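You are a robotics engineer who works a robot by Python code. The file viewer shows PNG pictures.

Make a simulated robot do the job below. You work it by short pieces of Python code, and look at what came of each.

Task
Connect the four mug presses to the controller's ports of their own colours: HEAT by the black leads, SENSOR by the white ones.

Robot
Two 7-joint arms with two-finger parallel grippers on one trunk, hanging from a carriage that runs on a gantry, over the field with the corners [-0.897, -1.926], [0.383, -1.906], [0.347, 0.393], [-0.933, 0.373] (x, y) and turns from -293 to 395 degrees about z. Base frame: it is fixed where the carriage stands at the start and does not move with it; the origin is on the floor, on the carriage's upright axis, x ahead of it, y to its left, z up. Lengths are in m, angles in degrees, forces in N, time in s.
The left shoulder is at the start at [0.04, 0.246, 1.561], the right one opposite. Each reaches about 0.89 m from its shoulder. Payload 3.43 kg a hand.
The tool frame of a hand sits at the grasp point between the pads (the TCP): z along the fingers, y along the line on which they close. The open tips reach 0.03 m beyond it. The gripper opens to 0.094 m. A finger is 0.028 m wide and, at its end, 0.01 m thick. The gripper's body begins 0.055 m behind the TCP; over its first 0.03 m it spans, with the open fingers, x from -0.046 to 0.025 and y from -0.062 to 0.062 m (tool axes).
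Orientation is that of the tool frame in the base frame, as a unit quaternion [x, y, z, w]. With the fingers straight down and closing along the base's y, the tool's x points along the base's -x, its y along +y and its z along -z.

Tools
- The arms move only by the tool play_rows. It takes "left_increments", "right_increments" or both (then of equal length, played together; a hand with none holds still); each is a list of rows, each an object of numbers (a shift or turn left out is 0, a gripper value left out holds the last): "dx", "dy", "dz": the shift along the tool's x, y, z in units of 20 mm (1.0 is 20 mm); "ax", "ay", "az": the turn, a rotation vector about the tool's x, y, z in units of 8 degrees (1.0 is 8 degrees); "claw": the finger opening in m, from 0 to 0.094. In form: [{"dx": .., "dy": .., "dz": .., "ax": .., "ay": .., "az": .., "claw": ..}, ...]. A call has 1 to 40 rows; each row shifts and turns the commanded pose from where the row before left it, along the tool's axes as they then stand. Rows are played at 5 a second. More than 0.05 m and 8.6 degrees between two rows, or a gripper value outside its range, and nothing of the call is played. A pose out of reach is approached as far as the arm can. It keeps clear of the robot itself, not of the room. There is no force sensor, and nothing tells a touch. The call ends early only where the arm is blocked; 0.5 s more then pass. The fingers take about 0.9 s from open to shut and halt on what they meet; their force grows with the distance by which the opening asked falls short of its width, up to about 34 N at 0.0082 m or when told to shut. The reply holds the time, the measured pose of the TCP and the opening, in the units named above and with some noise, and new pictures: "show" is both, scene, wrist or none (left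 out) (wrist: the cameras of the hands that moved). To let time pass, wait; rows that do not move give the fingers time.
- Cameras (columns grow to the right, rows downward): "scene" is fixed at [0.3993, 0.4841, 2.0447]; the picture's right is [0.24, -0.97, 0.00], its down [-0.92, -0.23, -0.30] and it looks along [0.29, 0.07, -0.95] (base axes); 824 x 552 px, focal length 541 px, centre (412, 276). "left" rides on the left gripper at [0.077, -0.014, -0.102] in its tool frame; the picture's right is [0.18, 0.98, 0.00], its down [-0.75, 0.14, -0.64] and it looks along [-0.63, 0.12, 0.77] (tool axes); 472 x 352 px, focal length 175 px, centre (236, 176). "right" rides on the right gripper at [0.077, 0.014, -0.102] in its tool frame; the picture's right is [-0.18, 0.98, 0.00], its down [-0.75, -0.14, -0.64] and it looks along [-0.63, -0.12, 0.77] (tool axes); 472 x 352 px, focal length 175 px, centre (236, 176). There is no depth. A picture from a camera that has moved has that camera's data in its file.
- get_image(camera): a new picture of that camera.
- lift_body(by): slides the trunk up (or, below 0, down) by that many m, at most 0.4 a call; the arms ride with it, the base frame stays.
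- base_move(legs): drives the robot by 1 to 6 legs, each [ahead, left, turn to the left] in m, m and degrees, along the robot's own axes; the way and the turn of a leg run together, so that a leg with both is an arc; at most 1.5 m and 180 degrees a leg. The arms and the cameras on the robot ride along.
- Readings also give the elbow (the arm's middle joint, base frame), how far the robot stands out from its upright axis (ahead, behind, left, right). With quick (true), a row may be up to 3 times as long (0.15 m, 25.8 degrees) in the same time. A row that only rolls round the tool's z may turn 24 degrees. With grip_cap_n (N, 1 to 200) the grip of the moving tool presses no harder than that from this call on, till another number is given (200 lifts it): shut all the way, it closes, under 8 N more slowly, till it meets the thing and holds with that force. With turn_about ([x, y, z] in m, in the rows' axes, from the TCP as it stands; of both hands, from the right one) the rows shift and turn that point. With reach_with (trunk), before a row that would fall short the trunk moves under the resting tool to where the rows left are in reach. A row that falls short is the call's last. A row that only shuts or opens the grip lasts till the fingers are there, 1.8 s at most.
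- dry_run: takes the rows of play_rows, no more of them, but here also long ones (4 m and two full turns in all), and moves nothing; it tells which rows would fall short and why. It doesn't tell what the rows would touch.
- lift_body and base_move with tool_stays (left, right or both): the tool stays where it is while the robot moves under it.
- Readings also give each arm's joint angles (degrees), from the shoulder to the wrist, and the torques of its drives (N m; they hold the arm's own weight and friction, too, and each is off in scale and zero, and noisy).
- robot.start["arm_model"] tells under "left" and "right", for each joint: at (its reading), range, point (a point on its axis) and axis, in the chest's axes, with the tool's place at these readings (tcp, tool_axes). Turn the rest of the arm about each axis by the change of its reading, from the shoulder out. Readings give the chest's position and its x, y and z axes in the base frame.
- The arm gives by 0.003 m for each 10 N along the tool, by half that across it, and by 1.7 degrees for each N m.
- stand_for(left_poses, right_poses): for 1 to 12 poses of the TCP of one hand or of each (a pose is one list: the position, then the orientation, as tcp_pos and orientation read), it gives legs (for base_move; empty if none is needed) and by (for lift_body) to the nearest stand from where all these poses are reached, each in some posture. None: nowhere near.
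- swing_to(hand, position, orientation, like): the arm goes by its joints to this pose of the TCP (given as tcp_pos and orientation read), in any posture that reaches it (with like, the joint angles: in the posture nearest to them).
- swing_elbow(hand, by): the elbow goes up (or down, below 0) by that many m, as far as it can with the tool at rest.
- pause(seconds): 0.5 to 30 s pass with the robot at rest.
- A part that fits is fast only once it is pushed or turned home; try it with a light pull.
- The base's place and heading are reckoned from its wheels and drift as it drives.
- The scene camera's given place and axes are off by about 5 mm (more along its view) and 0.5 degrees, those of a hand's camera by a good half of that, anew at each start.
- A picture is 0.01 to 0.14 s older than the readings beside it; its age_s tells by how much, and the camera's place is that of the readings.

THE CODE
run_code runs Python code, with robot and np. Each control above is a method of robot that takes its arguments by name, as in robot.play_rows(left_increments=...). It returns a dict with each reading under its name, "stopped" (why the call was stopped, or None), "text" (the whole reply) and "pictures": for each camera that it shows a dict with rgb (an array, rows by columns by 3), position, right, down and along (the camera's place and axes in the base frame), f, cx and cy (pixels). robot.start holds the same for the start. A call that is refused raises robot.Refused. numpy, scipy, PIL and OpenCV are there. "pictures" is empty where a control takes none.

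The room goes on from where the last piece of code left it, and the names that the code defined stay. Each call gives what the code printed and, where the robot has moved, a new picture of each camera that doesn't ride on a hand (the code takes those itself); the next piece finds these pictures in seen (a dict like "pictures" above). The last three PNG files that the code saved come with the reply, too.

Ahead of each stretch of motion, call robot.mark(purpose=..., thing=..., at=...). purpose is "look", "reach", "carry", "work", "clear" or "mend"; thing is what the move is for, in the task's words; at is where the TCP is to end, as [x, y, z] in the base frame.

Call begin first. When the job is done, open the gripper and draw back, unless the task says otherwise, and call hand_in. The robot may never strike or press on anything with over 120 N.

Request:
begin()

```text
The code runs in /workdir/runs/start0.
clock: 0.0
left_tcp_pos: [0.266, 0.3784, 1.0039]
left_orientation: [0.001, 1.0, 0.001, 0.0]
left_grip_width: 0.0942
left_joint angles: [-16.2, -12.0, 37.4, 109.2, -34.6, -88.9, -4.4]
left_joint torques: [3.62, 1.54, 0.43, 8.59, -0.12, 0.01, -0.16]
left_elbow: [-0.0286, 0.1961, 1.229]
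right_tcp_pos: [0.4632, 0.014, 1.0327]
right_orientation: [0.001, 1.0, 0.0, 0.0]
right_grip_width: 0.0937
right_joint angles: [15.8, -9.2, -29.3, 72.7, -6.4, -90.9, 37.0]
right_joint torques: [13.77, -8.37, -0.14, 9.24, 0.04, -0.09, 0.01]
right_elbow: [0.1569, -0.1768, 1.2493]
trunk travel left (down, up): [-0.714, 0.067]
robot x, y, heading: [-0.0009, -0.0017, -0.0]
stands out: [0.517, 0.103, 0.44, 0.312]
chest position: [-0.001, -0.0005, 1.5596]
chest axes: [[1.0, 0.0, 0.0], [0.0, 1.0, 0.0], [0.0, 0.0, 1.0]]
at 0 s; pictures: scene
```

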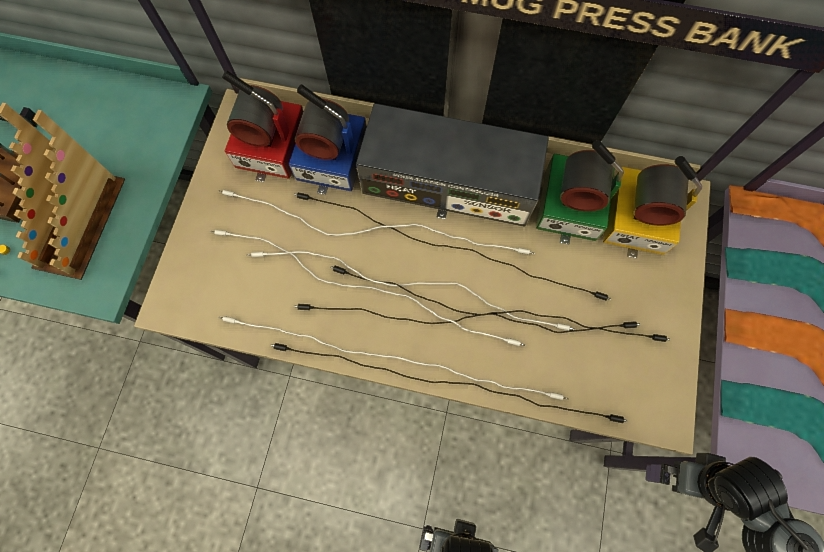

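```python
import numpy as np, cv2, json
from PIL import Image
print(robot.start.keys())
print(json.dumps(robot.start['arm_model']))
P={}
for c in ['scene','left','right']:
    r=robot.get_image(camera=c)
    p=r['pictures'][c]; P[c]=p
    print(c,{k:v for k,v in p.items() if k!='rgb'})
    print(r['text'])
im=P['scene']['rgb']
Image.fromarray(im[40:300,200:720]).resize((1560,780),Image.LANCZOS).save('a.png')
Image.fromarray(np.hstack([P['left']['rgb'],P['right']['rgb']])).resize((1888,704),Image.LANCZOS).save('b.png')
Image.fromarray(im[170:450,190:700]).resize((1530,840),Image.LANCZOS).save('c.png')
```

```text
dict_keys(['stopped', 'text', 'clock', 'left_tcp_pos', 'left_orientation', 'left_grip_width', 'left_joint angles', 'left_joint torques', 'left_elbow', 'right_tcp_pos', 'right_orientation', 'right_grip_width', 'right_joint angles', 'right_joint torques', 'right_elbow', 'trunk travel left (down, up)', 'robot x, y, heading', 'stands out', 'chest position', 'chest axes', 'pictures', 'arm_model'])
{"left": {"at": [-16.23, -12.01, 37.4, 109.16, -34.6, -88.88, -4.4], "range": [[-66.0, 170.0], [-23.0, 147.0], [-147.0, 147.0], [2.0, 144.0], [-84.0, 84.0], [-115.0, 115.0], [-172.0, 172.0]], "point": [[0.04, 0.1732, 0.0], [0.04, 0.2462, 0.0], [0.0122, 0.225, -0.0954], [-0.0299, 0.1943, -0.3289], [0.1894, 0.3724, -0.3647], [0.2673, 0.3784, -0.3663], [0.2673, 0.3784, -0.4213]], "axis": [[0.0, -1.0, 0.0], [0.9601, 0.0, -0.2795], [0.2734, 0.208, 0.9391], [0.6294, -0.777, -0.0111], [0.0195, 0.0015, 0.9998], [0.0769, -0.997, 0.0], [0.0, 0.0, 1.0]], "slides": [false, false, false, false, false, false, false], "tcp": [0.2673, 0.3784, -0.5563], "tool_axes": [[-1.0, -0.0001, 0.0], [-0.0001, 1.0, 0.0], [0.0, 0.0, -1.0]]}, "right": {"at": [15.75, -9.23, -29.29, 72.66, -6.36, -90.86, 36.96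], "range": [[-66.0, 170.0], [-23.0, 147.0], [-147.0, 147.0], [2.0, 144.0], [-84.0, 84.0], [-115.0, 115.0], [-172.0, 172.0]], "point": [[0.04, -0.1732, 0.0], [0.04, -0.2462, 0.0], [0.0672, -0.2299, -0.0965], [0.1564, -0.1768, -0.3121], [0.4004, -0.0325, -0.3391], [0.4628, 0.0145, -0.338], [0.4628, 0.0145, -0.393]], "axis": [[0.0, -1.0, 0.0], [-0.9624, 0.0, -0.2715], [0.268, 0.1603, -0.95], [0.5089, -0.8609, -0.0017], [0.0119, 0.0091, -0.9999], [0.6011, -0.7992, -0.0001], [-0.0001, 0.0001, -1.0]], "slides": [false, false, false, false, false, false, false], "tcp": [0.4628, 0.0145, -0.528], "tool_axes": [[-1.0, 0.0002, 0.0001], [0.0002, 1.0, 0.0001], [-0.0001, 0.0001, -1.0]]}}
scene {'position': array([0.3993, 0.4841, 2.0447]), 'right': array([ 0.2436, -0.9699,  0.    ]), 'down': array([-0.924 , -0.2321, -0.3038]), 'along': array([ 0.2946,  0.074 , -0.9527]), 'f': 541.4, 'cx': 412.0, 'cy': 276.0, 'age_s': 0.03}
taken
left {'position': array([0.1903, 0.3638, 1.1053]), 'right': array([-1.833e-01,  9.831e-01, -4.000e-04]), 'down': array([0.7537, 0.1408, 0.642 ]), 'along': array([ 0.6312,  0.1173, -0.7667]), 'f': 175.1, 'cx': 236.0, 'cy': 176.0, 'age_s': 0.045}
taken
right {'position': array([0.3881, 0.0292, 1.1335]), 'right': array([ 0.1848,  0.9828, -0.001 ]), 'down': array([ 0.7523, -0.1409,  0.6436]), 'along': array([ 0.6323, -0.1197, -0.7654]), 'f': 175.1, 'cx': 236.0, 'cy': 176.0, 'age_s': 0.045}
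taken
at 0 s; pictures: a.png, b.png, c.png
```

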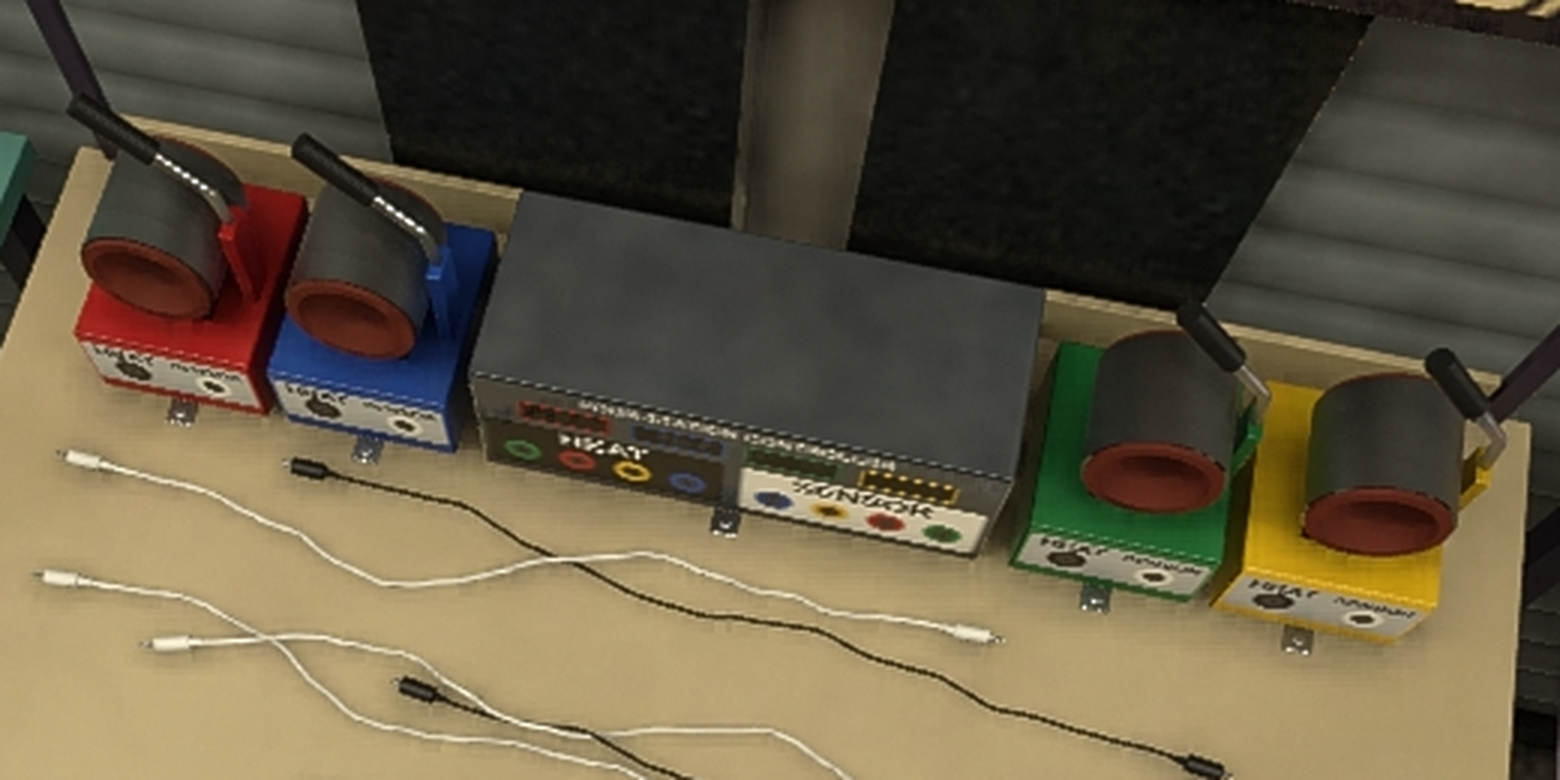

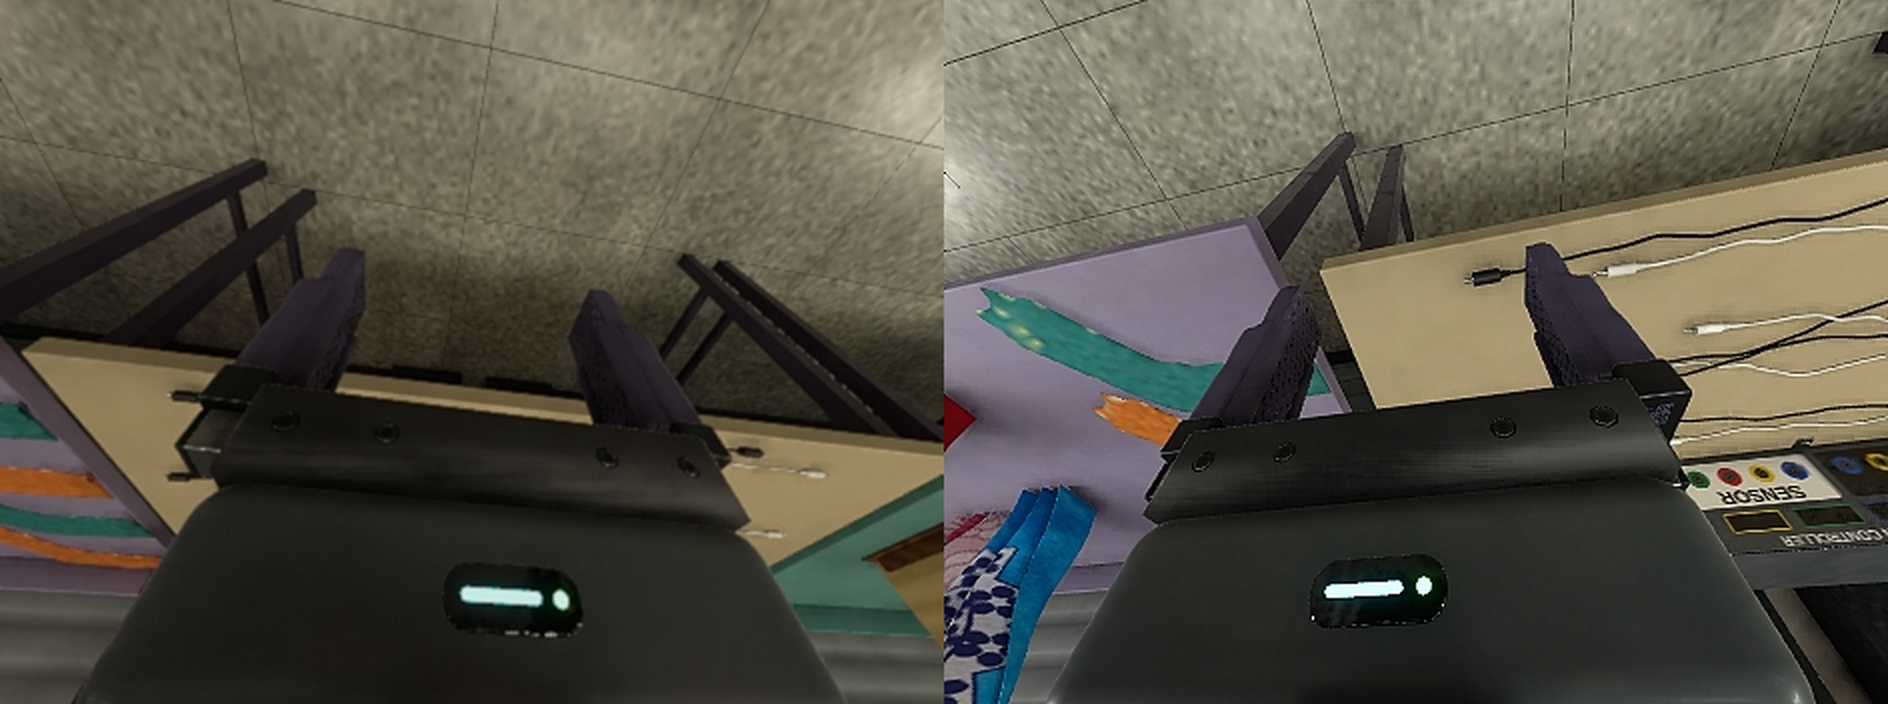

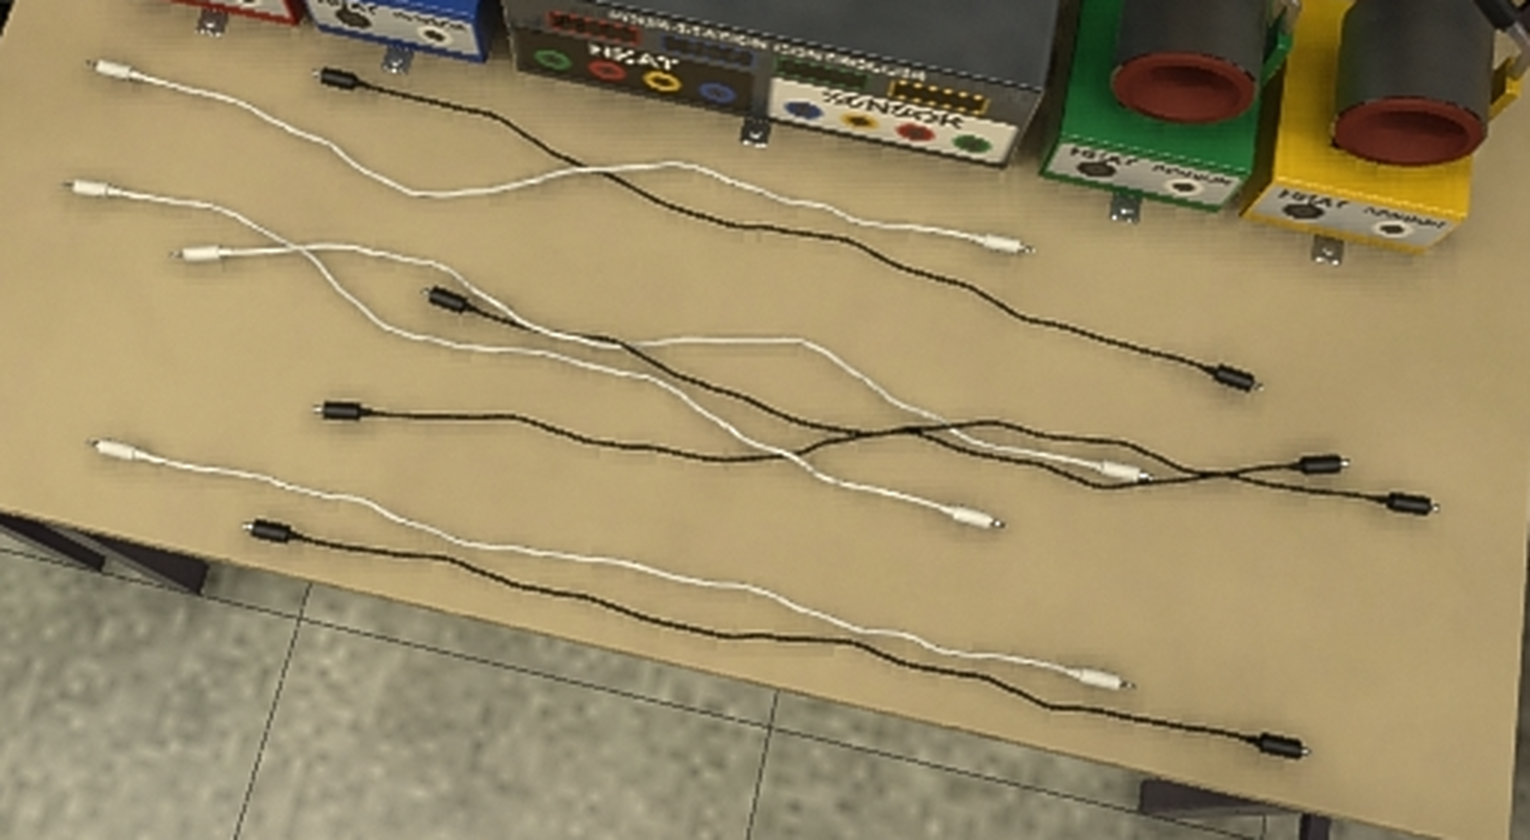

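```python
from scipy.spatial.transform import Rotation as Rot
def avg(c,n=8):
    ps=[robot.get_image(camera=c)['pictures'][c] for _ in range(n)]
    p=dict(ps[0]); p['rgb']=np.mean([q['rgb'].astype(float) for q in ps],0).round().astype(np.uint8)
    for k in ['position','right','down','along']:
        p[k]=np.mean([q[k] for q in ps],0)
    return p
def ray(p,u,v):
    d=p['along']+p['right']*(u-p['cx'])/p['f']+p['down']*(v-p['cy'])/p['f']
    return np.array(p['position']),d/np.linalg.norm(d)
def proj(p,X):
    d=np.array(X)-p['position']
    z=d@p['along']
    return np.stack([p['cx']+p['f']*(d@p['right'])/z,p['cy']+p['f']*(d@p['down'])/z],-1)
def onz(p,u,v,z):
    o,d=ray(p,u,v); return o+d*(z-o[2])/d[2]
def tri(obs):
    A=np.zeros((3,3));b=np.zeros(3)
    for p,u,v in obs:
        o,d=ray(p,u,v);M=np.eye(3)-np.outer(d,d);A+=M;b+=M@o
    X=np.linalg.solve(A,b)
    return X,[np.round(proj(p,X)-[u,v],1) for p,u,v in obs]
def crop(p,x0,y0,x1,y1,s,name=None,step=10,pts=None):
    im=p['rgb'] if isinstance(p,dict) else p
    c=cv2.resize(im[y0:y1,x0:x1],None,fx=s,fy=s,interpolation=cv2.INTER_CUBIC)
    c=np.ascontiguousarray(c)
    for x in range((x0+step-1)//step*step,x1,step):
        X=int((x-x0+.5)*s); cv2.line(c,(X,0),(X,8),(255,255,0),1); cv2.putText(c,str(x),(X-12,20),0,0.38,(255,255,0),1)
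    for y in range((y0+step-1)//step*step,y1,step):
        Y=int((y-y0+.5)*s); cv2.line(c,(0,Y),(8,Y),(255,255,0),1); cv2.putText(c,str(y),(10,Y+4),0,0.38,(255,255,0),1)
    if pts is not None:
        for (u,v) in pts:
            cv2.drawMarker(c,(int((u-x0+.5)*s),int((v-y0+.5)*s)),(255,0,255),cv2.MARKER_CROSS,9,1)
    if name: Image.fromarray(c).save(name)
    return c
S0=avg('scene',16); R0=avg('right',12); L0=avg('left',12)
crop(S0,210,130,460,230,6,'a.png')
crop(S0,430,170,700,270,6,'b.png')
crop(R0,180,90,472,290,5,'c.png')
np.set_printoptions(precision=4,suppress=True)
print(tri([(S0,693,452),(R0,189,136)]))
print(tri([(S0,617,418.5),(R0,271.5,138)]))
print(tri([(S0,556.5,396.5),(R0,338,135)]))
print(tri([(S0,514,342),(R0,383,164)]))
```

```text
(array([ 0.5398, -0.1049,  0.8032]), [array([-3.3,  0.1]), array([-2.6,  1.8])])
(array([0.5675, 0.0656, 0.818 ]), [array([-1.2,  0.9]), array([-0.9,  1.4])])
(array([0.585 , 0.1987, 0.8135]), [array([-0. ,  0.1]), array([-0.,  0.])])
(array([0.6825, 0.3138, 0.8105]), [array([-0.3,  0.4]), array([-0.3,  0.4])])
at 0 s; pictures: a.png, b.png, c.png
```

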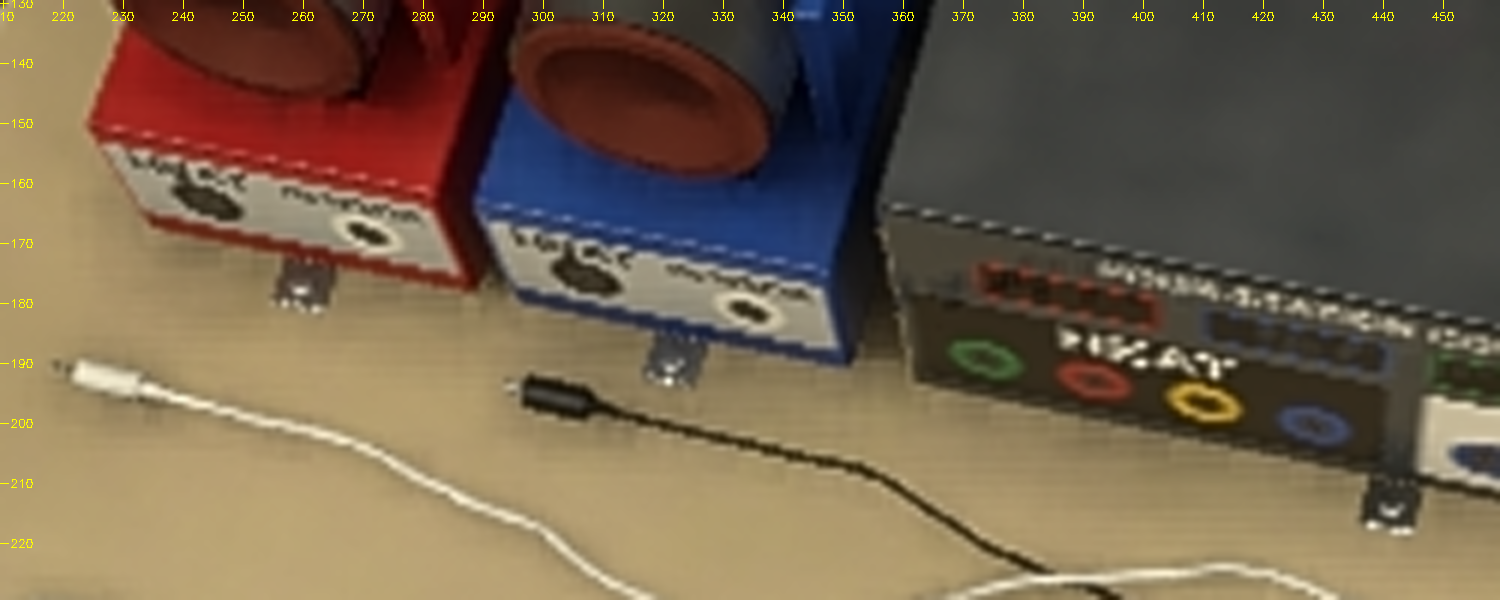

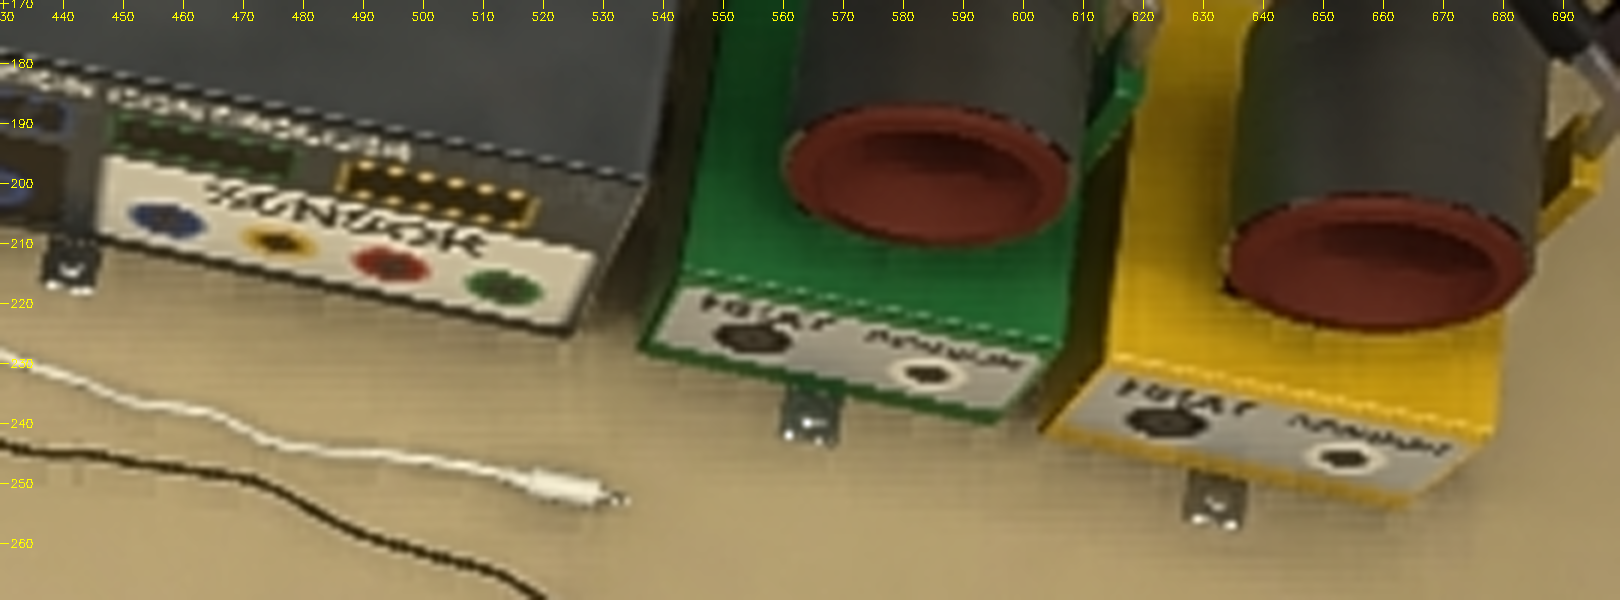

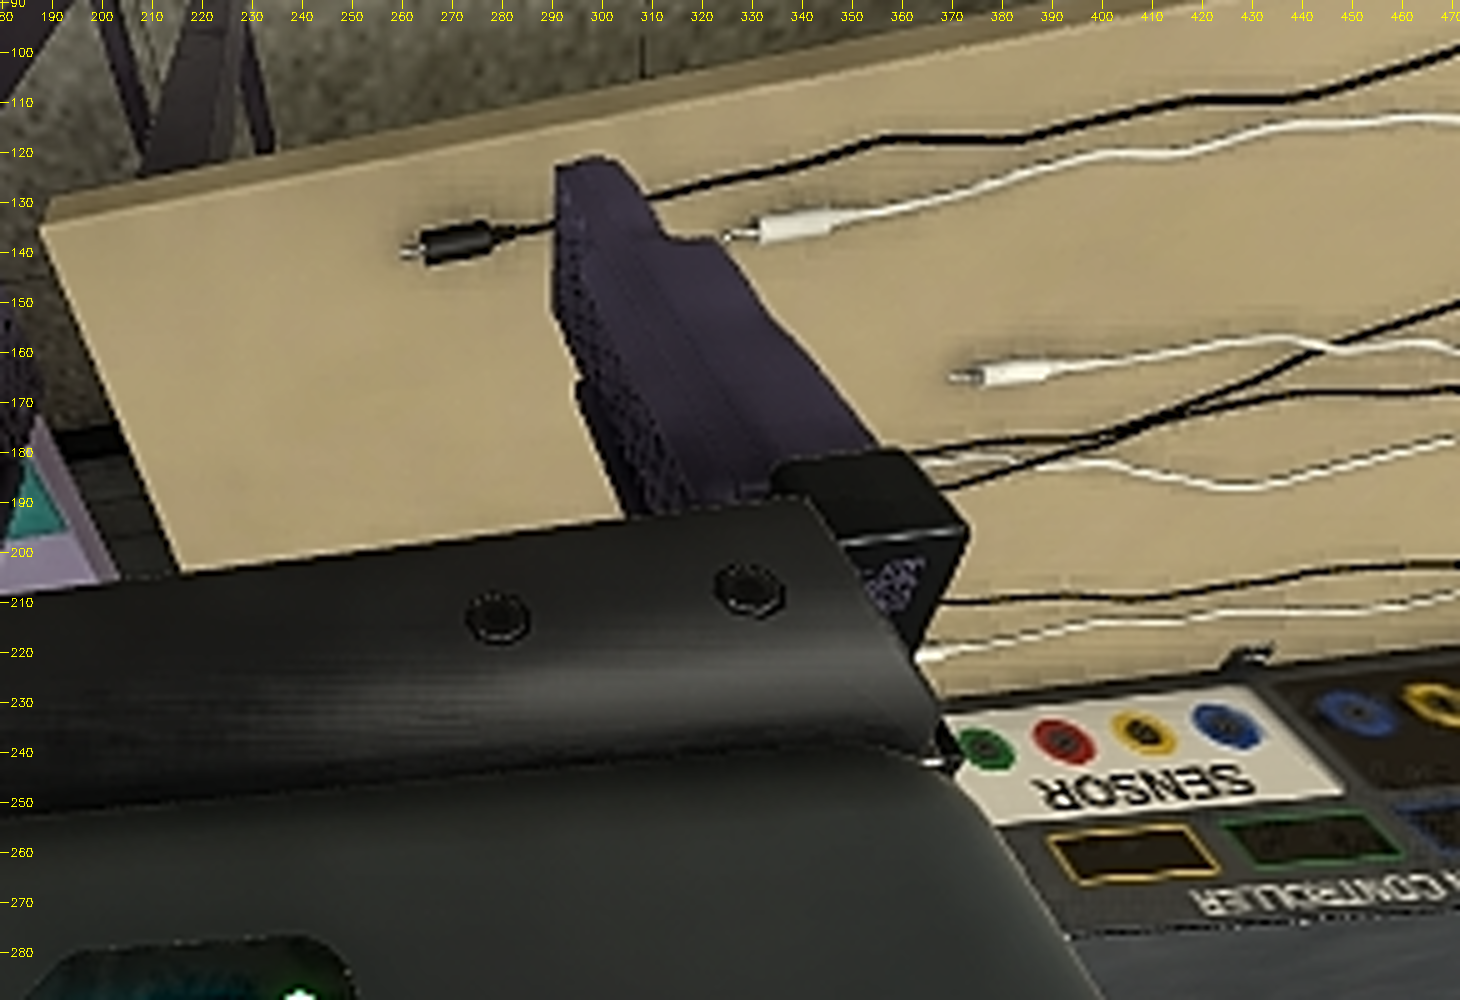

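```python
def ortho(p,z=0.812,xr=(0.48,1.12),yr=(-0.15,1.25),res=0.0008,name=None,grid=0.05,marks=None):
    xs=np.arange(xr[1],xr[0],-res); ys=np.arange(yr[1],yr[0],-res)
    X,Y=np.meshgrid(xs,ys,indexing='ij')
    uv=proj(p,np.stack([X,Y,np.full_like(X,z)],-1)).astype(np.float32)
    o=cv2.remap(p['rgb'],uv[...,0],uv[...,1],cv2.INTER_CUBIC)
    if grid:
        for x in np.arange(np.ceil(xr[0]/grid)*grid,xr[1],grid):
            r=int(round((xr[1]-x)/res)); cv2.line(o,(0,r),(12,r),(255,255,0),1); cv2.putText(o,'%.2f'%x,(14,r+4),0,0.4,(255,255,0),1)
        for y in np.arange(np.ceil(yr[0]/grid)*grid,yr[1],grid):
            c=int(round((yr[1]-y)/res)); cv2.line(o,(c,o.shape[0]-12),(c,o.shape[0]),(255,255,0),1); cv2.putText(o,'%.2f'%y,(c-15,o.shape[0]-16),0,0.4,(255,255,0),1)
        for x in np.arange(np.ceil(xr[0]/grid)*grid,xr[1],grid):
            for y in np.arange(np.ceil(yr[0]/grid)*grid,yr[1],grid):
                cv2.circle(o,(int(round((yr[1]-y)/res)),int(round((xr[1]-x)/res))),1,(0,90,255),-1)
    if marks is not None:
        for m in marks: cv2.drawMarker(o,(int(round((yr[1]-m[1])/res)),int(round((xr[1]-m[0])/res))),(255,0,255),cv2.MARKER_CROSS,9,1)
    if name: Image.fromarray(o).save(name)
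    return o
ortho(S0,name='a.png')
for a,b in [((513.5,217.3),(376.7,239)),((495,213.5),(392.3,237.7)),((476,209.7),(408.3,236)),((457.5,206),(425,234.5)),((428.3,200.3),(451,232))]:
    print(tri([(S0,*a),(R0,*b)]))
for n,uv in dict(cl=(362,193),cr=(524,225.5),rl=(234,167),rr=(288.5,178),bl=(296,179.5),br=(351,190.5),gl=(536,227.5),gr=(595,240),yl=(602.5,241.5),yr=(663,254),tl=(136,327),tr=(693,452)).items():
    print(n,onz(S0,*uv,0.806))
```

```text
(array([0.9784, 0.3759, 0.8339]), [array([-0.3,  0.2]), array([-0.2,  0.2])])
(array([0.9773, 0.4213, 0.8346]), [array([-0.2,  0.1]), array([-0.1,  0.1])])
(array([0.9767, 0.4679, 0.8338]), [array([-0.,  0.]), array([ 0., -0.])])
(array([0.9751, 0.5138, 0.8346]), [array([ 0., -0.]), array([ 0., -0.])])
(array([0.974 , 0.5861, 0.8338]), [array([ 0.4, -0.3]), array([ 0.4, -0.3])])
cl [0.9649 0.7564 0.806 ]
cr [0.9771 0.3434 0.806 ]
rl [0.9558 1.0949 0.806 ]
rr [0.9599 0.9495 0.806 ]
bl [0.9605 0.9296 0.806 ]
br [0.9649 0.7852 0.806 ]
gl [0.9791 0.3137 0.806 ]
gr [0.9816 0.1674 0.806 ]
yl [0.9822 0.149  0.806 ]
yr [0.9856 0.0017 0.806 ]
tl [0.5045 1.174  0.806 ]
tr [ 0.5414 -0.1107  0.806 ]
at 0 s; pictures: a.png
```

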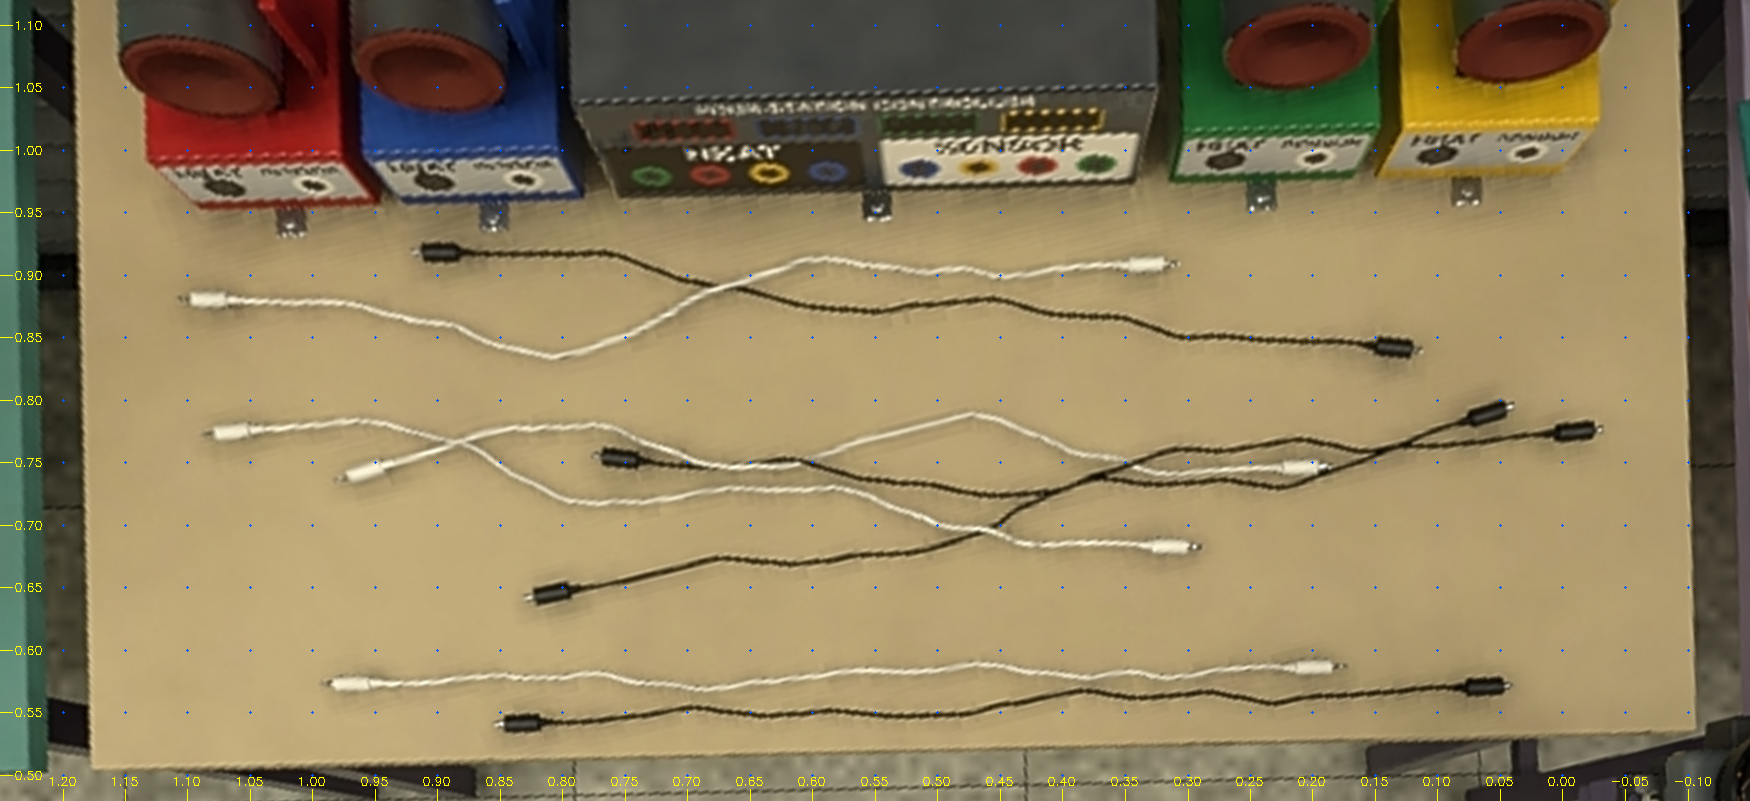

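```python
def onplane(p,u,v,P0,n):
    o,d=ray(p,u,v); return o+d*((np.array(P0)-o)@n)/(d@n)
def toolcam(p,pos,quat):
    R=Rot.from_quat(quat).as_matrix()
    q=dict(p); q['position']=R.T@(p['position']-np.array(pos))
    for k in ['right','down','along']: q[k]=R.T@p[k]
    return q
st=robot.start
r=robot.get_image(camera='left'); print(r.keys())
TL=toolcam(L0,st['left_tcp_pos'],st['left_orientation']); TR=toolcam(R0,st['right_tcp_pos'],st['right_orientation'])
for T in (TL,TR): print({k:T[k] for k in ['position','right','down','along']})
def planeview(p,O,ex,ey,nx,ny,res):
    a=np.arange(nx)*res; b=np.arange(ny)*res
    B,A=np.meshgrid(b,a,indexing='ij')
    X=np.array(O)+A[...,None]*np.array(ex)+B[...,None]*np.array(ey)
    uv=proj(p,X).astype(np.float32)
    return cv2.remap(p['rgb'],uv[...,0],uv[...,1],cv2.INTER_CUBIC)
out=[]
for T,y in ((TL,0.047),(TL,-0.047),(TR,0.047),(TR,-0.047)):
    o=planeview(T,[-0.035,y,-0.05],[1,0,0],[0,0,1],350,500,0.0002)
    o=np.clip(255*(o/255.)**0.55,0,255).astype(np.uint8)
    for x in np.arange(-0.03,0.031,0.01):
        for z in np.arange(-0.04,0.041,0.01):
            cv2.circle(o,(int(round((x+0.035)/0.0002)),int(round((z+0.05)/0.0002))),3 if abs(x)+abs(z)<1e-6 else 1,(255,255,0),-1)
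    out.append(o)
Image.fromarray(np.hstack(out)).save('a.png')
c=crop(S0,590,430,824,552,6); Image.fromarray(np.clip(255*(c/255.)**0.6,0,255).astype(np.uint8)).save('b.png')
a=np.radians(1.65); N=np.array([np.cos(a),np.sin(a),0]); E=np.array([-np.sin(a),np.cos(a),0])
P0=np.array([0.9767,0.4679,0.834])
o=planeview(S0,P0+E*0.72+np.array([0,0,0.25]),-E,[0,0,-1],1650,400,0.0008)
for z in np.arange(0.8,1.08,0.02):
    rr=int(round((P0[2]+0.25-z)/0.0008)); cv2.line(o,(0,rr),(15,rr),(255,255,0),1); cv2.putText(o,'%.2f'%z,(16,rr+4),0,0.4,(255,255,0),1)
Image.fromarray(o).save('c.png')
pp=dict(rH=(244.3,163),rS=(270.7,168.5),bH=(307.3,175.5),bS=(333.7,181.2),cHg=(374,189.3),cHr=(392,192.8),cHy=(410.2,196.6),cHb=(428.3,200.3),cSb=(457.5,206),cSy=(476,209.7),cSr=(495,213.5),cSg=(513.5,217.3),gH=(555,225.8),gS=(584.3,231.7),yH=(624,239.8),yS=(653.5,245.7))
for k,uv in pp.items(): print(k,onplane(S0,*uv,P0,N))
```

```text
dict_keys(['stopped', 'text', 'taken', 'pictures'])
{'position': array([ 0.0757, -0.0145, -0.1014]), 'right': array([0.1853, 0.9827, 0.0024]), 'down': array([-0.7534,  0.1436, -0.6417]), 'along': array([-0.631 ,  0.117 ,  0.7669])}
{'position': array([ 0.0751,  0.015 , -0.1008]), 'right': array([-0.1828,  0.9832,  0.001 ]), 'down': array([-0.7526, -0.1394, -0.6436]), 'along': array([-0.6325, -0.1184,  0.7654])}
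rH [0.9597 1.0593 0.8352]
rS [0.9616 0.9905 0.834 ]
bH [0.9644 0.895  0.8359]
bS [0.9663 0.8273 0.8336]
cHg [0.9693 0.7242 0.8335]
cHr [0.9706 0.6785 0.8341]
cHy [0.972  0.6325 0.8333]
cHb [0.9733 0.5869 0.8329]
cSb [0.9754 0.5139 0.8338]
cSy [0.9767 0.4679 0.8338]
cSr [0.9781 0.4209 0.8339]
cSg [0.9794 0.3752 0.8334]
gH [0.9823 0.2734 0.8324]
gS [0.9844 0.2023 0.8323]
yH [0.9871 0.1064 0.8315]
yS [0.9891 0.036  0.8316]
at 0 s; pictures: a.png, b.png, c.png
```

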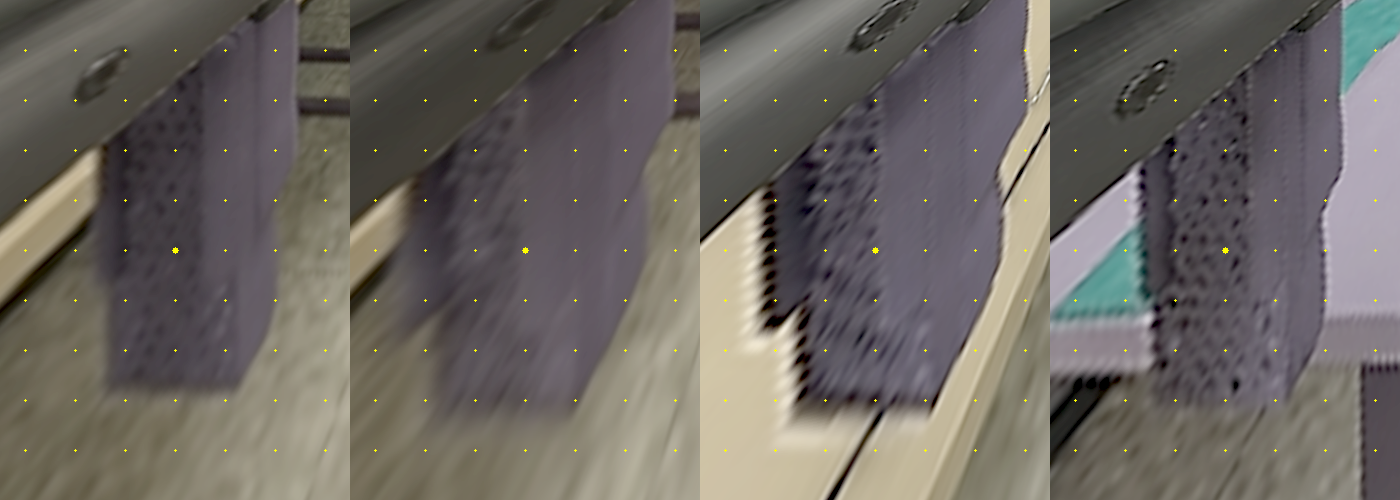

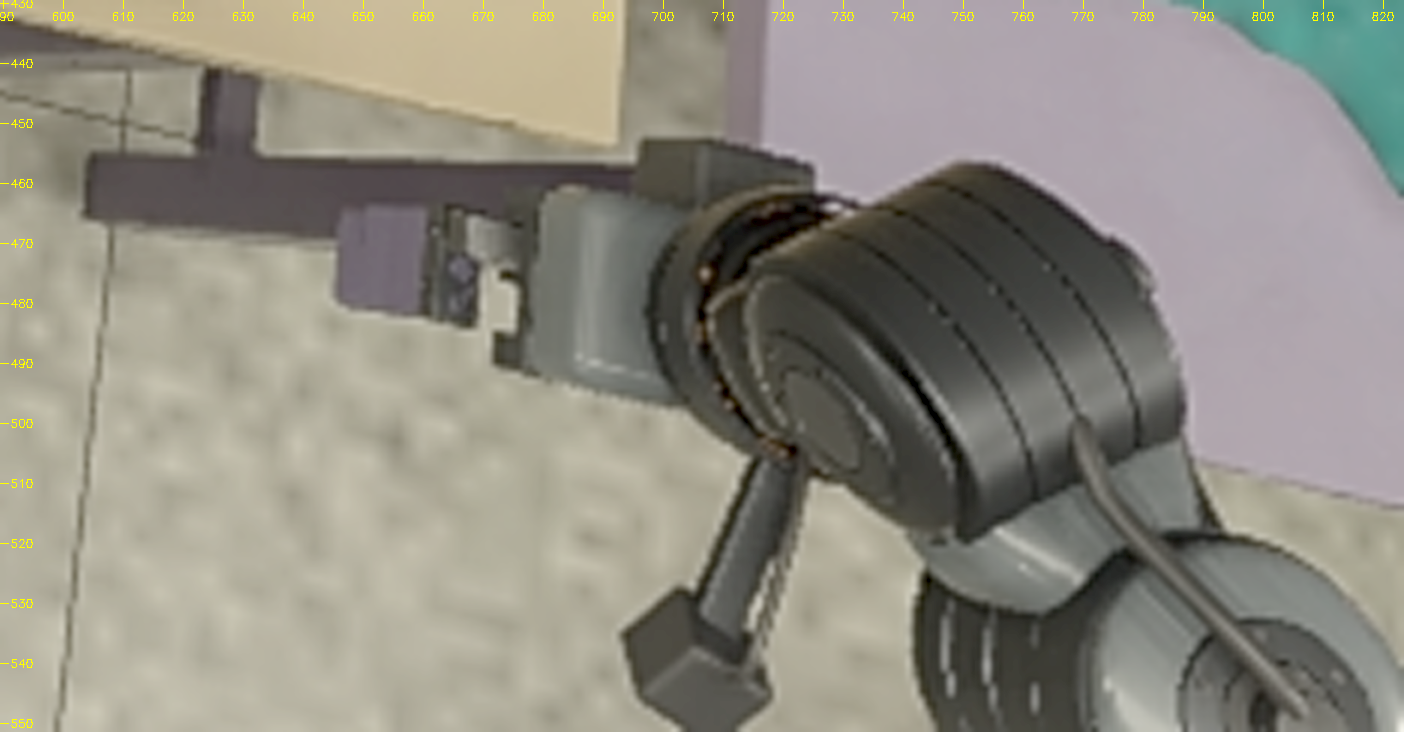

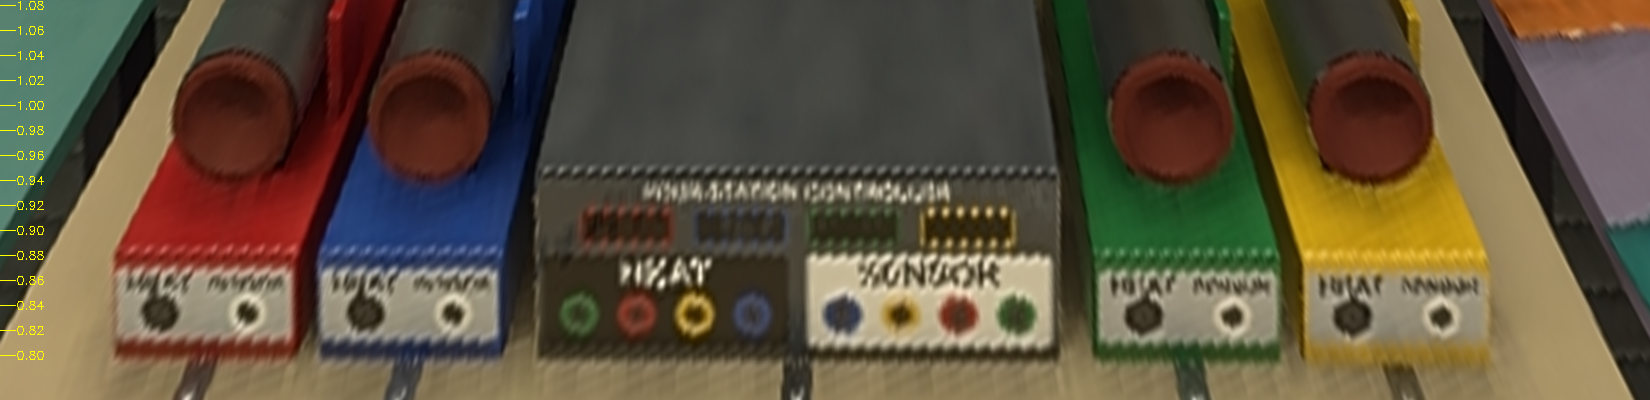

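```python
from scipy.optimize import least_squares
AM=robot.start['arm_model']
def fk(h,q,full=False):
    m=AM[h]; R=np.eye(3); t=np.zeros(3); pts=[];axs=[]
    for i in range(7):
        ax=np.array(m['axis'][i]);ax=ax/np.linalg.norm(ax); p=np.array(m['point'][i])
        pts.append(R@p+t); axs.append(R@ax)
        Ri=Rot.from_rotvec(ax*np.radians(q[i]-m['at'][i])).as_matrix()
        t=t+R@(p-Ri@p); R=R@Ri
    T=R@np.array(m['tcp'])+t; RT=R@np.array(m['tool_axes']).T
    return (T,RT,np.array(pts),np.array(axs)) if full else (T,RT)
def Rtool(yaw,th):
    t=np.radians(th)
    R=np.array([[-np.cos(t),0,-np.sin(t)],[0,1,0],[np.sin(t),0,-np.cos(t)]]).T
    return Rot.from_euler('z',yaw,degrees=True).as_matrix()@R
def ik(h,pos,R,stand,q0=None,marg=3):
    x,y,hd,z=stand; Rz=Rot.from_euler('z',hd,degrees=True).as_matrix()
    p=Rz.T@(np.array(pos)-[x,y,z]); Rr=Rz.T@R
    rg=np.array(AM[h]['range']); lo=rg[:,0]+marg; hi=rg[:,1]-marg; mid=rg.mean(1); half=(rg[:,1]-rg[:,0])/2
    q=np.clip(np.array(q0 if q0 is not None else [40,20,0,70,0,-50,0],float),lo,hi)
    for it in range(60):
        T,RT,pts,axs=fk(h,q,True)
        e=np.r_[p-T,0.3*Rot.from_matrix(Rr@RT.T).as_rotvec()]
        J=np.vstack([np.cross(axs,T-pts).T,0.3*axs.T])
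        g=-np.radians(half)*0.05*((q-mid)/half)**3*(it<45)
        Jp=J.T@np.linalg.inv(J@J.T+1e-4*np.eye(6))
        dq=Jp@e+(np.eye(7)-Jp@J)@g
        s=min(1,0.4/max(1e-9,np.abs(dq).max())); q=np.clip(q+np.degrees(dq*s),lo,hi)
    return q,np.linalg.norm(e)
TH=25
ports0={k:onplane(S0,*uv,P0,N) for k,uv in pp.items()}
lp=dict(W1=(0.88,1.085),B1=(0.918,0.90),W2=(0.774,1.065),W3=(0.742,0.96),B2=(0.753,0.755),B3=(0.645,0.81),W4=(0.573,0.97),B4=(0.541,0.835))
rp=dict(W1=(0.908,0.33),B1=(0.842,0.135),W2=(0.682,0.313),W3=(0.746,0.21),B2=(0.775,-0.01),B3=(0.79,0.06),W4=(0.587,0.2),B4=(0.571,0.06))
def evalstand(stand):
    for h in ('left','right'):
        s=''
        for k,P in ports0.items():
            q,e=ik(h,P+[-0.033,0,0.027],Rtool(1.65,TH),stand); s+=' %s:%s'%(k,'%d'%q[3] if e<1e-3 else '--')
        print(h,s); s=''
        for nm,d,yaw in (('L',lp,90),('R',rp,-90)):
            for k,P in d.items():
                q,e=ik(h,[P[0],P[1]-np.sign(yaw)*0.018,0.838],Rtool(yaw,TH),stand); s+=' %s%s:%s'%(k,nm,'%d'%q[3] if e<1e-3 else '--')
        print(h,s)
for stand in [(0.335,0.38,0,1.3),(0.335,0.38,0,1.2),(0.335,0.38,12,1.22),(0.335,0.38,0,1.12)]:
    print(stand); evalstand(stand)
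qq=lambda R:Rot.from_matrix(R).as_quat().tolist()
LP=[list(ports0[k]+[-0.033,0,0.027])+qq(Rtool(1.65,TH)) for k in ['rH','cHr','cSy']]+[[*lp[k],0.838]+qq(Rtool(90,TH)) for k in ['W1','B4','B1']]
RP=[list(ports0[k]+[-0.033,0,0.027])+qq(Rtool(1.65,TH)) for k in ['cSb','yS']]+[[*rp[k],0.838]+qq(Rtool(-90,TH)) for k in ['W1','B4','B2']]
print(robot.stand_for(left_poses=LP,right_poses=RP)['text'])
ps=np.array([robot.get_image(camera='left')['pictures']['left']['position'] for _ in range(6)]); print(ps)
```

```text
(0.335, 0.38, 0, 1.3)
left  rH:23 rS:46 bH:66 bS:75 cHg:83 cHr:85 cHy:86 cHb:85 cSb:82 cSy:79 cSr:74 cSg:68 gH:47 gS:-- yH:-- yS:--
left  W1L:28 B1L:48 W2L:68 W3L:90 B2L:102 B3L:117 W4L:113 B4L:128 W1R:40 B1R:-- W2R:-- W3R:71 B2R:-- B3R:-- W4R:96 B4R:72
right  rH:-- rS:-- bH:-- bS:-- cHg:-- cHr:-- cHy:-- cHb:-- cSb:44 cSy:55 cSr:63 cSg:70 gH:79 gS:82 yH:81 yS:77
right  W1L:-- B1L:-- W2L:-- W3L:-- B2L:-- B3L:-- W4L:-- B4L:-- W1R:29 B1R:81 W2R:-- W3R:-- B2R:97 B3R:95 W4R:-- B4R:129
(0.335, 0.38, 0, 1.2)
left  rH:40 rS:60 bH:79 bS:87 cHg:94 cHr:96 cHy:96 cHb:96 cSb:92 cSy:89 cSr:84 cSg:79 gH:61 gS:-- yH:-- yS:--
left  W1L:47 B1L:67 W2L:82 W3L:103 B2L:-- B3L:-- W4L:126 B4L:-- W1R:-- B1R:-- W2R:116 W3R:-- B2R:-- B3R:-- W4R:113 B4R:--
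right  rH:-- rS:-- bH:-- bS:-- cHg:-- cHr:-- cHy:-- cHb:-- cSb:58 cSy:67 cSr:75 cSg:81 gH:89 gS:92 yH:92 yS:89
right  W1L:-- B1L:-- W2L:-- W3L:-- B2L:-- B3L:-- W4L:-- B4L:-- W1R:-- B1R:-- W2R:-- W3R:-- B2R:-- B3R:-- W4R:-- B4R:--
(0.335, 0.38, 12, 1.22)
left  rH:17 rS:41 bH:62 bS:71 cHg:80 cHr:82 cHy:82 cHb:81 cSb:78 cSy:74 cSr:69 cSg:62 gH:-- gS:-- yH:-- yS:--
left  W1L:22 B1L:40 W2L:68 W3L:91 B2L:-- B3L:-- W4L:118 B4L:134 W1R:-- B1R:-- W2R:-- W3R:-- B2R:-- B3R:-- W4R:105 B4R:--
right  rH:-- rS:-- bH:-- bS:-- cHg:-- cHr:-- cHy:-- cHb:55 cSb:72 cSy:79 cSr:86 cSg:91 gH:99 gS:102 yH:101 yS:98
right  W1L:-- B1L:-- W2L:-- W3L:-- B2L:-- B3L:-- W4L:-- B4L:-- W1R:-- B1R:-- W2R:-- W3R:-- B2R:-- B3R:-- W4R:-- B4R:--
(0.335, 0.38, 0, 1.12)
left  rH:49 rS:68 bH:85 bS:93 cHg:99 cHr:101 cHy:101 cHb:100 cSb:97 cSy:94 cSr:89 cSg:84 gH:67 gS:-- yH:-- yS:--
left  W1L:57 B1L:76 W2L:89 W3L:-- B2L:-- B3L:-- W4L:-- B4L:-- W1R:-- B1R:-- W2R:-- W3R:-- B2R:-- B3R:-- W4R:119 B4R:--
right  rH:-- rS:-- bH:-- bS:-- cHg:-- cHr:-- cHy:-- cHb:-- cSb:-- cSy:73 cSr:80 cSg:85 gH:94 gS:97 yH:97 yS:95
right  W1L:-- B1L:-- W2L:-- W3L:-- B2L:-- B3L:-- W4L:-- B4L:-- W1R:-- B1R:-- W2R:-- W3R:-- B2R:-- B3R:-- W4R:-- B4R:--
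legs: None
by: None
[[0.1903 0.3638 1.1053]
 [0.1903 0.3638 1.1053]
 [0.1903 0.3638 1.1053]
 [0.1903 0.3638 1.1053]
 [0.1903 0.3638 1.1053]
 [0.1903 0.3638 1.1053]]
at 0 s; pictures: scene
```

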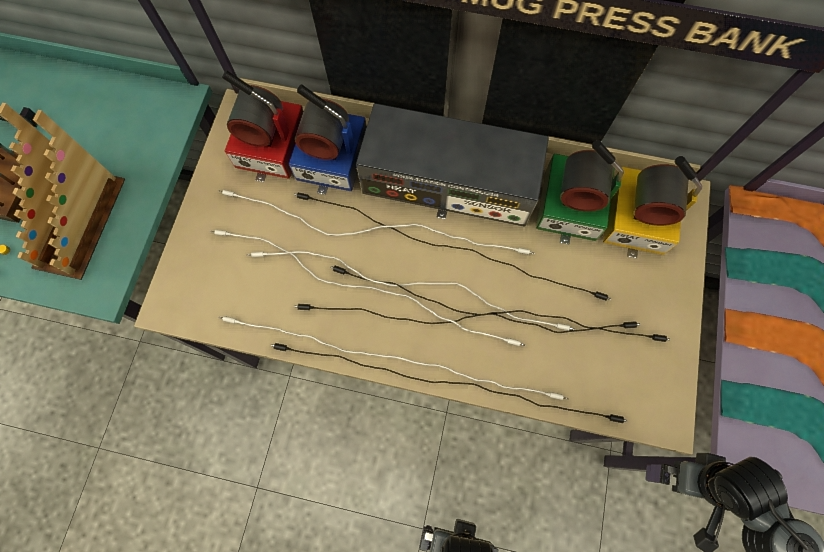

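```python
import time
def rodr(ax,a):
    K=np.array([[0,-ax[2],ax[1]],[ax[2],0,-ax[0]],[-ax[1],ax[0],0]]); return np.eye(3)+np.sin(a)*K+(1-np.cos(a))*K@K
_M={h:(np.array(AM[h]['axis'])/np.linalg.norm(AM[h]['axis'],axis=1)[:,None],np.array(AM[h]['point']),np.array(AM[h]['at']),np.array(AM[h]['tcp']),np.array(AM[h]['tool_axes']).T) for h in AM}
def fk(h,q,full=False):
    A,Pn,at,tcp,TA=_M[h]; R=np.eye(3); t=np.zeros(3); pts=np.zeros((7,3));axs=np.zeros((7,3))
    for i in range(7):
        pts[i]=R@Pn[i]+t; axs[i]=R@A[i]
        Ri=rodr(A[i],np.radians(q[i]-at[i])); t=t+R@(Pn[i]-Ri@Pn[i]); R=R@Ri
    return (R@tcp+t,R@TA,pts,axs) if full else (R@tcp+t,R@TA)
def ikm(h,pos,R,stand):
    s=1 if h=='left' else -1
    best=None
    for q0 in ([40,20,0,70,0,-50,0],[30,-10,30*s,70,0,-50,0],[50,60,40*s,70,0,-50,0],[30,-10,-30*s,70,0,-50,0]):
        q,e=ik(h,pos,R,stand,q0)
        if best is None or e<best[1]: best=(q,e)
        if e<1e-3: break
    return best
t0=time.time()
zs=[1.2,1.25,1.3,1.35,1.4,1.45]
TH=22
for h,keys,pl in (('left',['rH','rS','bH','cHr','cHb','cSr','cSg'],[('L',k) for k in lp]+[('R','B1'),('R','W1'),('R','B4')]),('right',['cHb','cSb','cSr','gH','yS'],[('R',k) for k in rp])):
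    for k in keys:
        s=''
        for z in zs:
            q,e=ikm(h,ports0[k]+[-0.033,0,0.027],Rtool(1.65,TH),(0.335,0.38,0,z)); s+=' %4s'%('%d'%q[3] if e<1e-3 else '--')
        print(h,k,s)
    for nm,k in pl:
        d,yaw=(lp,90) if nm=='L' else (rp,-90); P=d[k]; s=''; qs=None
        for z in zs:
            q,e=ikm(h,[P[0],P[1]-np.sign(yaw)*0.018,0.838],Rtool(yaw,TH),(0.335,0.38,0,z)); s+=' %4s'%('%d'%q[3] if e<1e-3 else '--')
            if z==1.3: qs=q.round()
        print(h,k+nm,s,qs)
print(time.time()-t0)
a=robot.get_image(camera='left')['pictures']['left']['rgb'].astype(float);b=robot.get_image(camera='left')['pictures']['left']['rgb'].astype(float); print(np.std(a-b))
```

```text
left rH    38   30   21   --   --   --
left rS    58   52   44   32   --   --
left bH    77   71   64   56   45   28
left cHr    94   90   84   76   68   56
left cHb    94   89   84   76   67   56
left cSr    82   78   72   64   54   39
left cSg    77   72   66   57   46   25
left W1L    45   37   26   --   --   -- [ 46.  27.  14.  27.  27. -65.  35.]
left B1L    67   58   48   37   23   -- [ 37.  14.  -4.  48.  51. -80.  34.]
left W2L    81   75   67   59   48   31 [ 17.  23.  21.  68.  40. -81.  23.]
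left W3L   103   97   90   81   73   62 [  1.  24.   8.  90.  44. -92.  38.]
left B2L    --   --  102   94   83   73 [   6.   32.  -30.  103.   42. -107.   76.]
left B3L    --  125  118  109  100   90 [ -18.   38.  -16.  118.   48. -102.   70.]
left W4L   125  119  112  104   97   88 [-22.  11.  27. 113.  44. -89.  25.]
left B4L    --  136  128  119  110  102 [-41.  33.  -4. 129.  52. -92.  62.]
left B1R    --   --   --   --   --   -- [ 47. -20. -30.  27. -45. -56.  -8.]
left W1R    --   45   40   31   20   -- [ 44.  -9. -14.  40. -66. -63. -10.]
left B4R    --   --   --   64   --   -- [ 15. -20. -61.  71. -44. -72.  19.]
right cHb    --   --   --   --   --   --
right cSb    57   50   41   --   --   --
right cSr    73   68   61   52   39   --
right gH    87   83   77   70   60   47
right yS    87   82   76   68   59   46
right W1R    --   43   32   --   --   -- [ 45. -19. -43.  32.  46. -93.  84.]
right B1R    --   --   82   72   57   45 [  26.   17.  -46.   83.   42. -109.   84.]
right W2R    --   --   --   --   79   62 [  20.   11.  -65.   99.   24. -112.  126.]
right W3R    --   --   --   89   79   62 [  19.   20.  -54.   99.   30. -112.  109.]
right B2R    --   --   98   89   78   68 [   8.   30.  -27.   98.   42. -105.   72.]
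right B3R    --   --   96   87   75   64 [  15.   27.  -38.   96.   41. -109.   81.]
right W4R    --   --   --  113  104   92 [   9.   34.  -67.  123.   27. -112.  130.]
right B4R    --   --  129  120  111   99 [  -5.   53.  -57.  130.   50. -107.  104.]
18.106741905212402
3.487001404164367
at 0 s; pictures: none, as the robot has not moved
```

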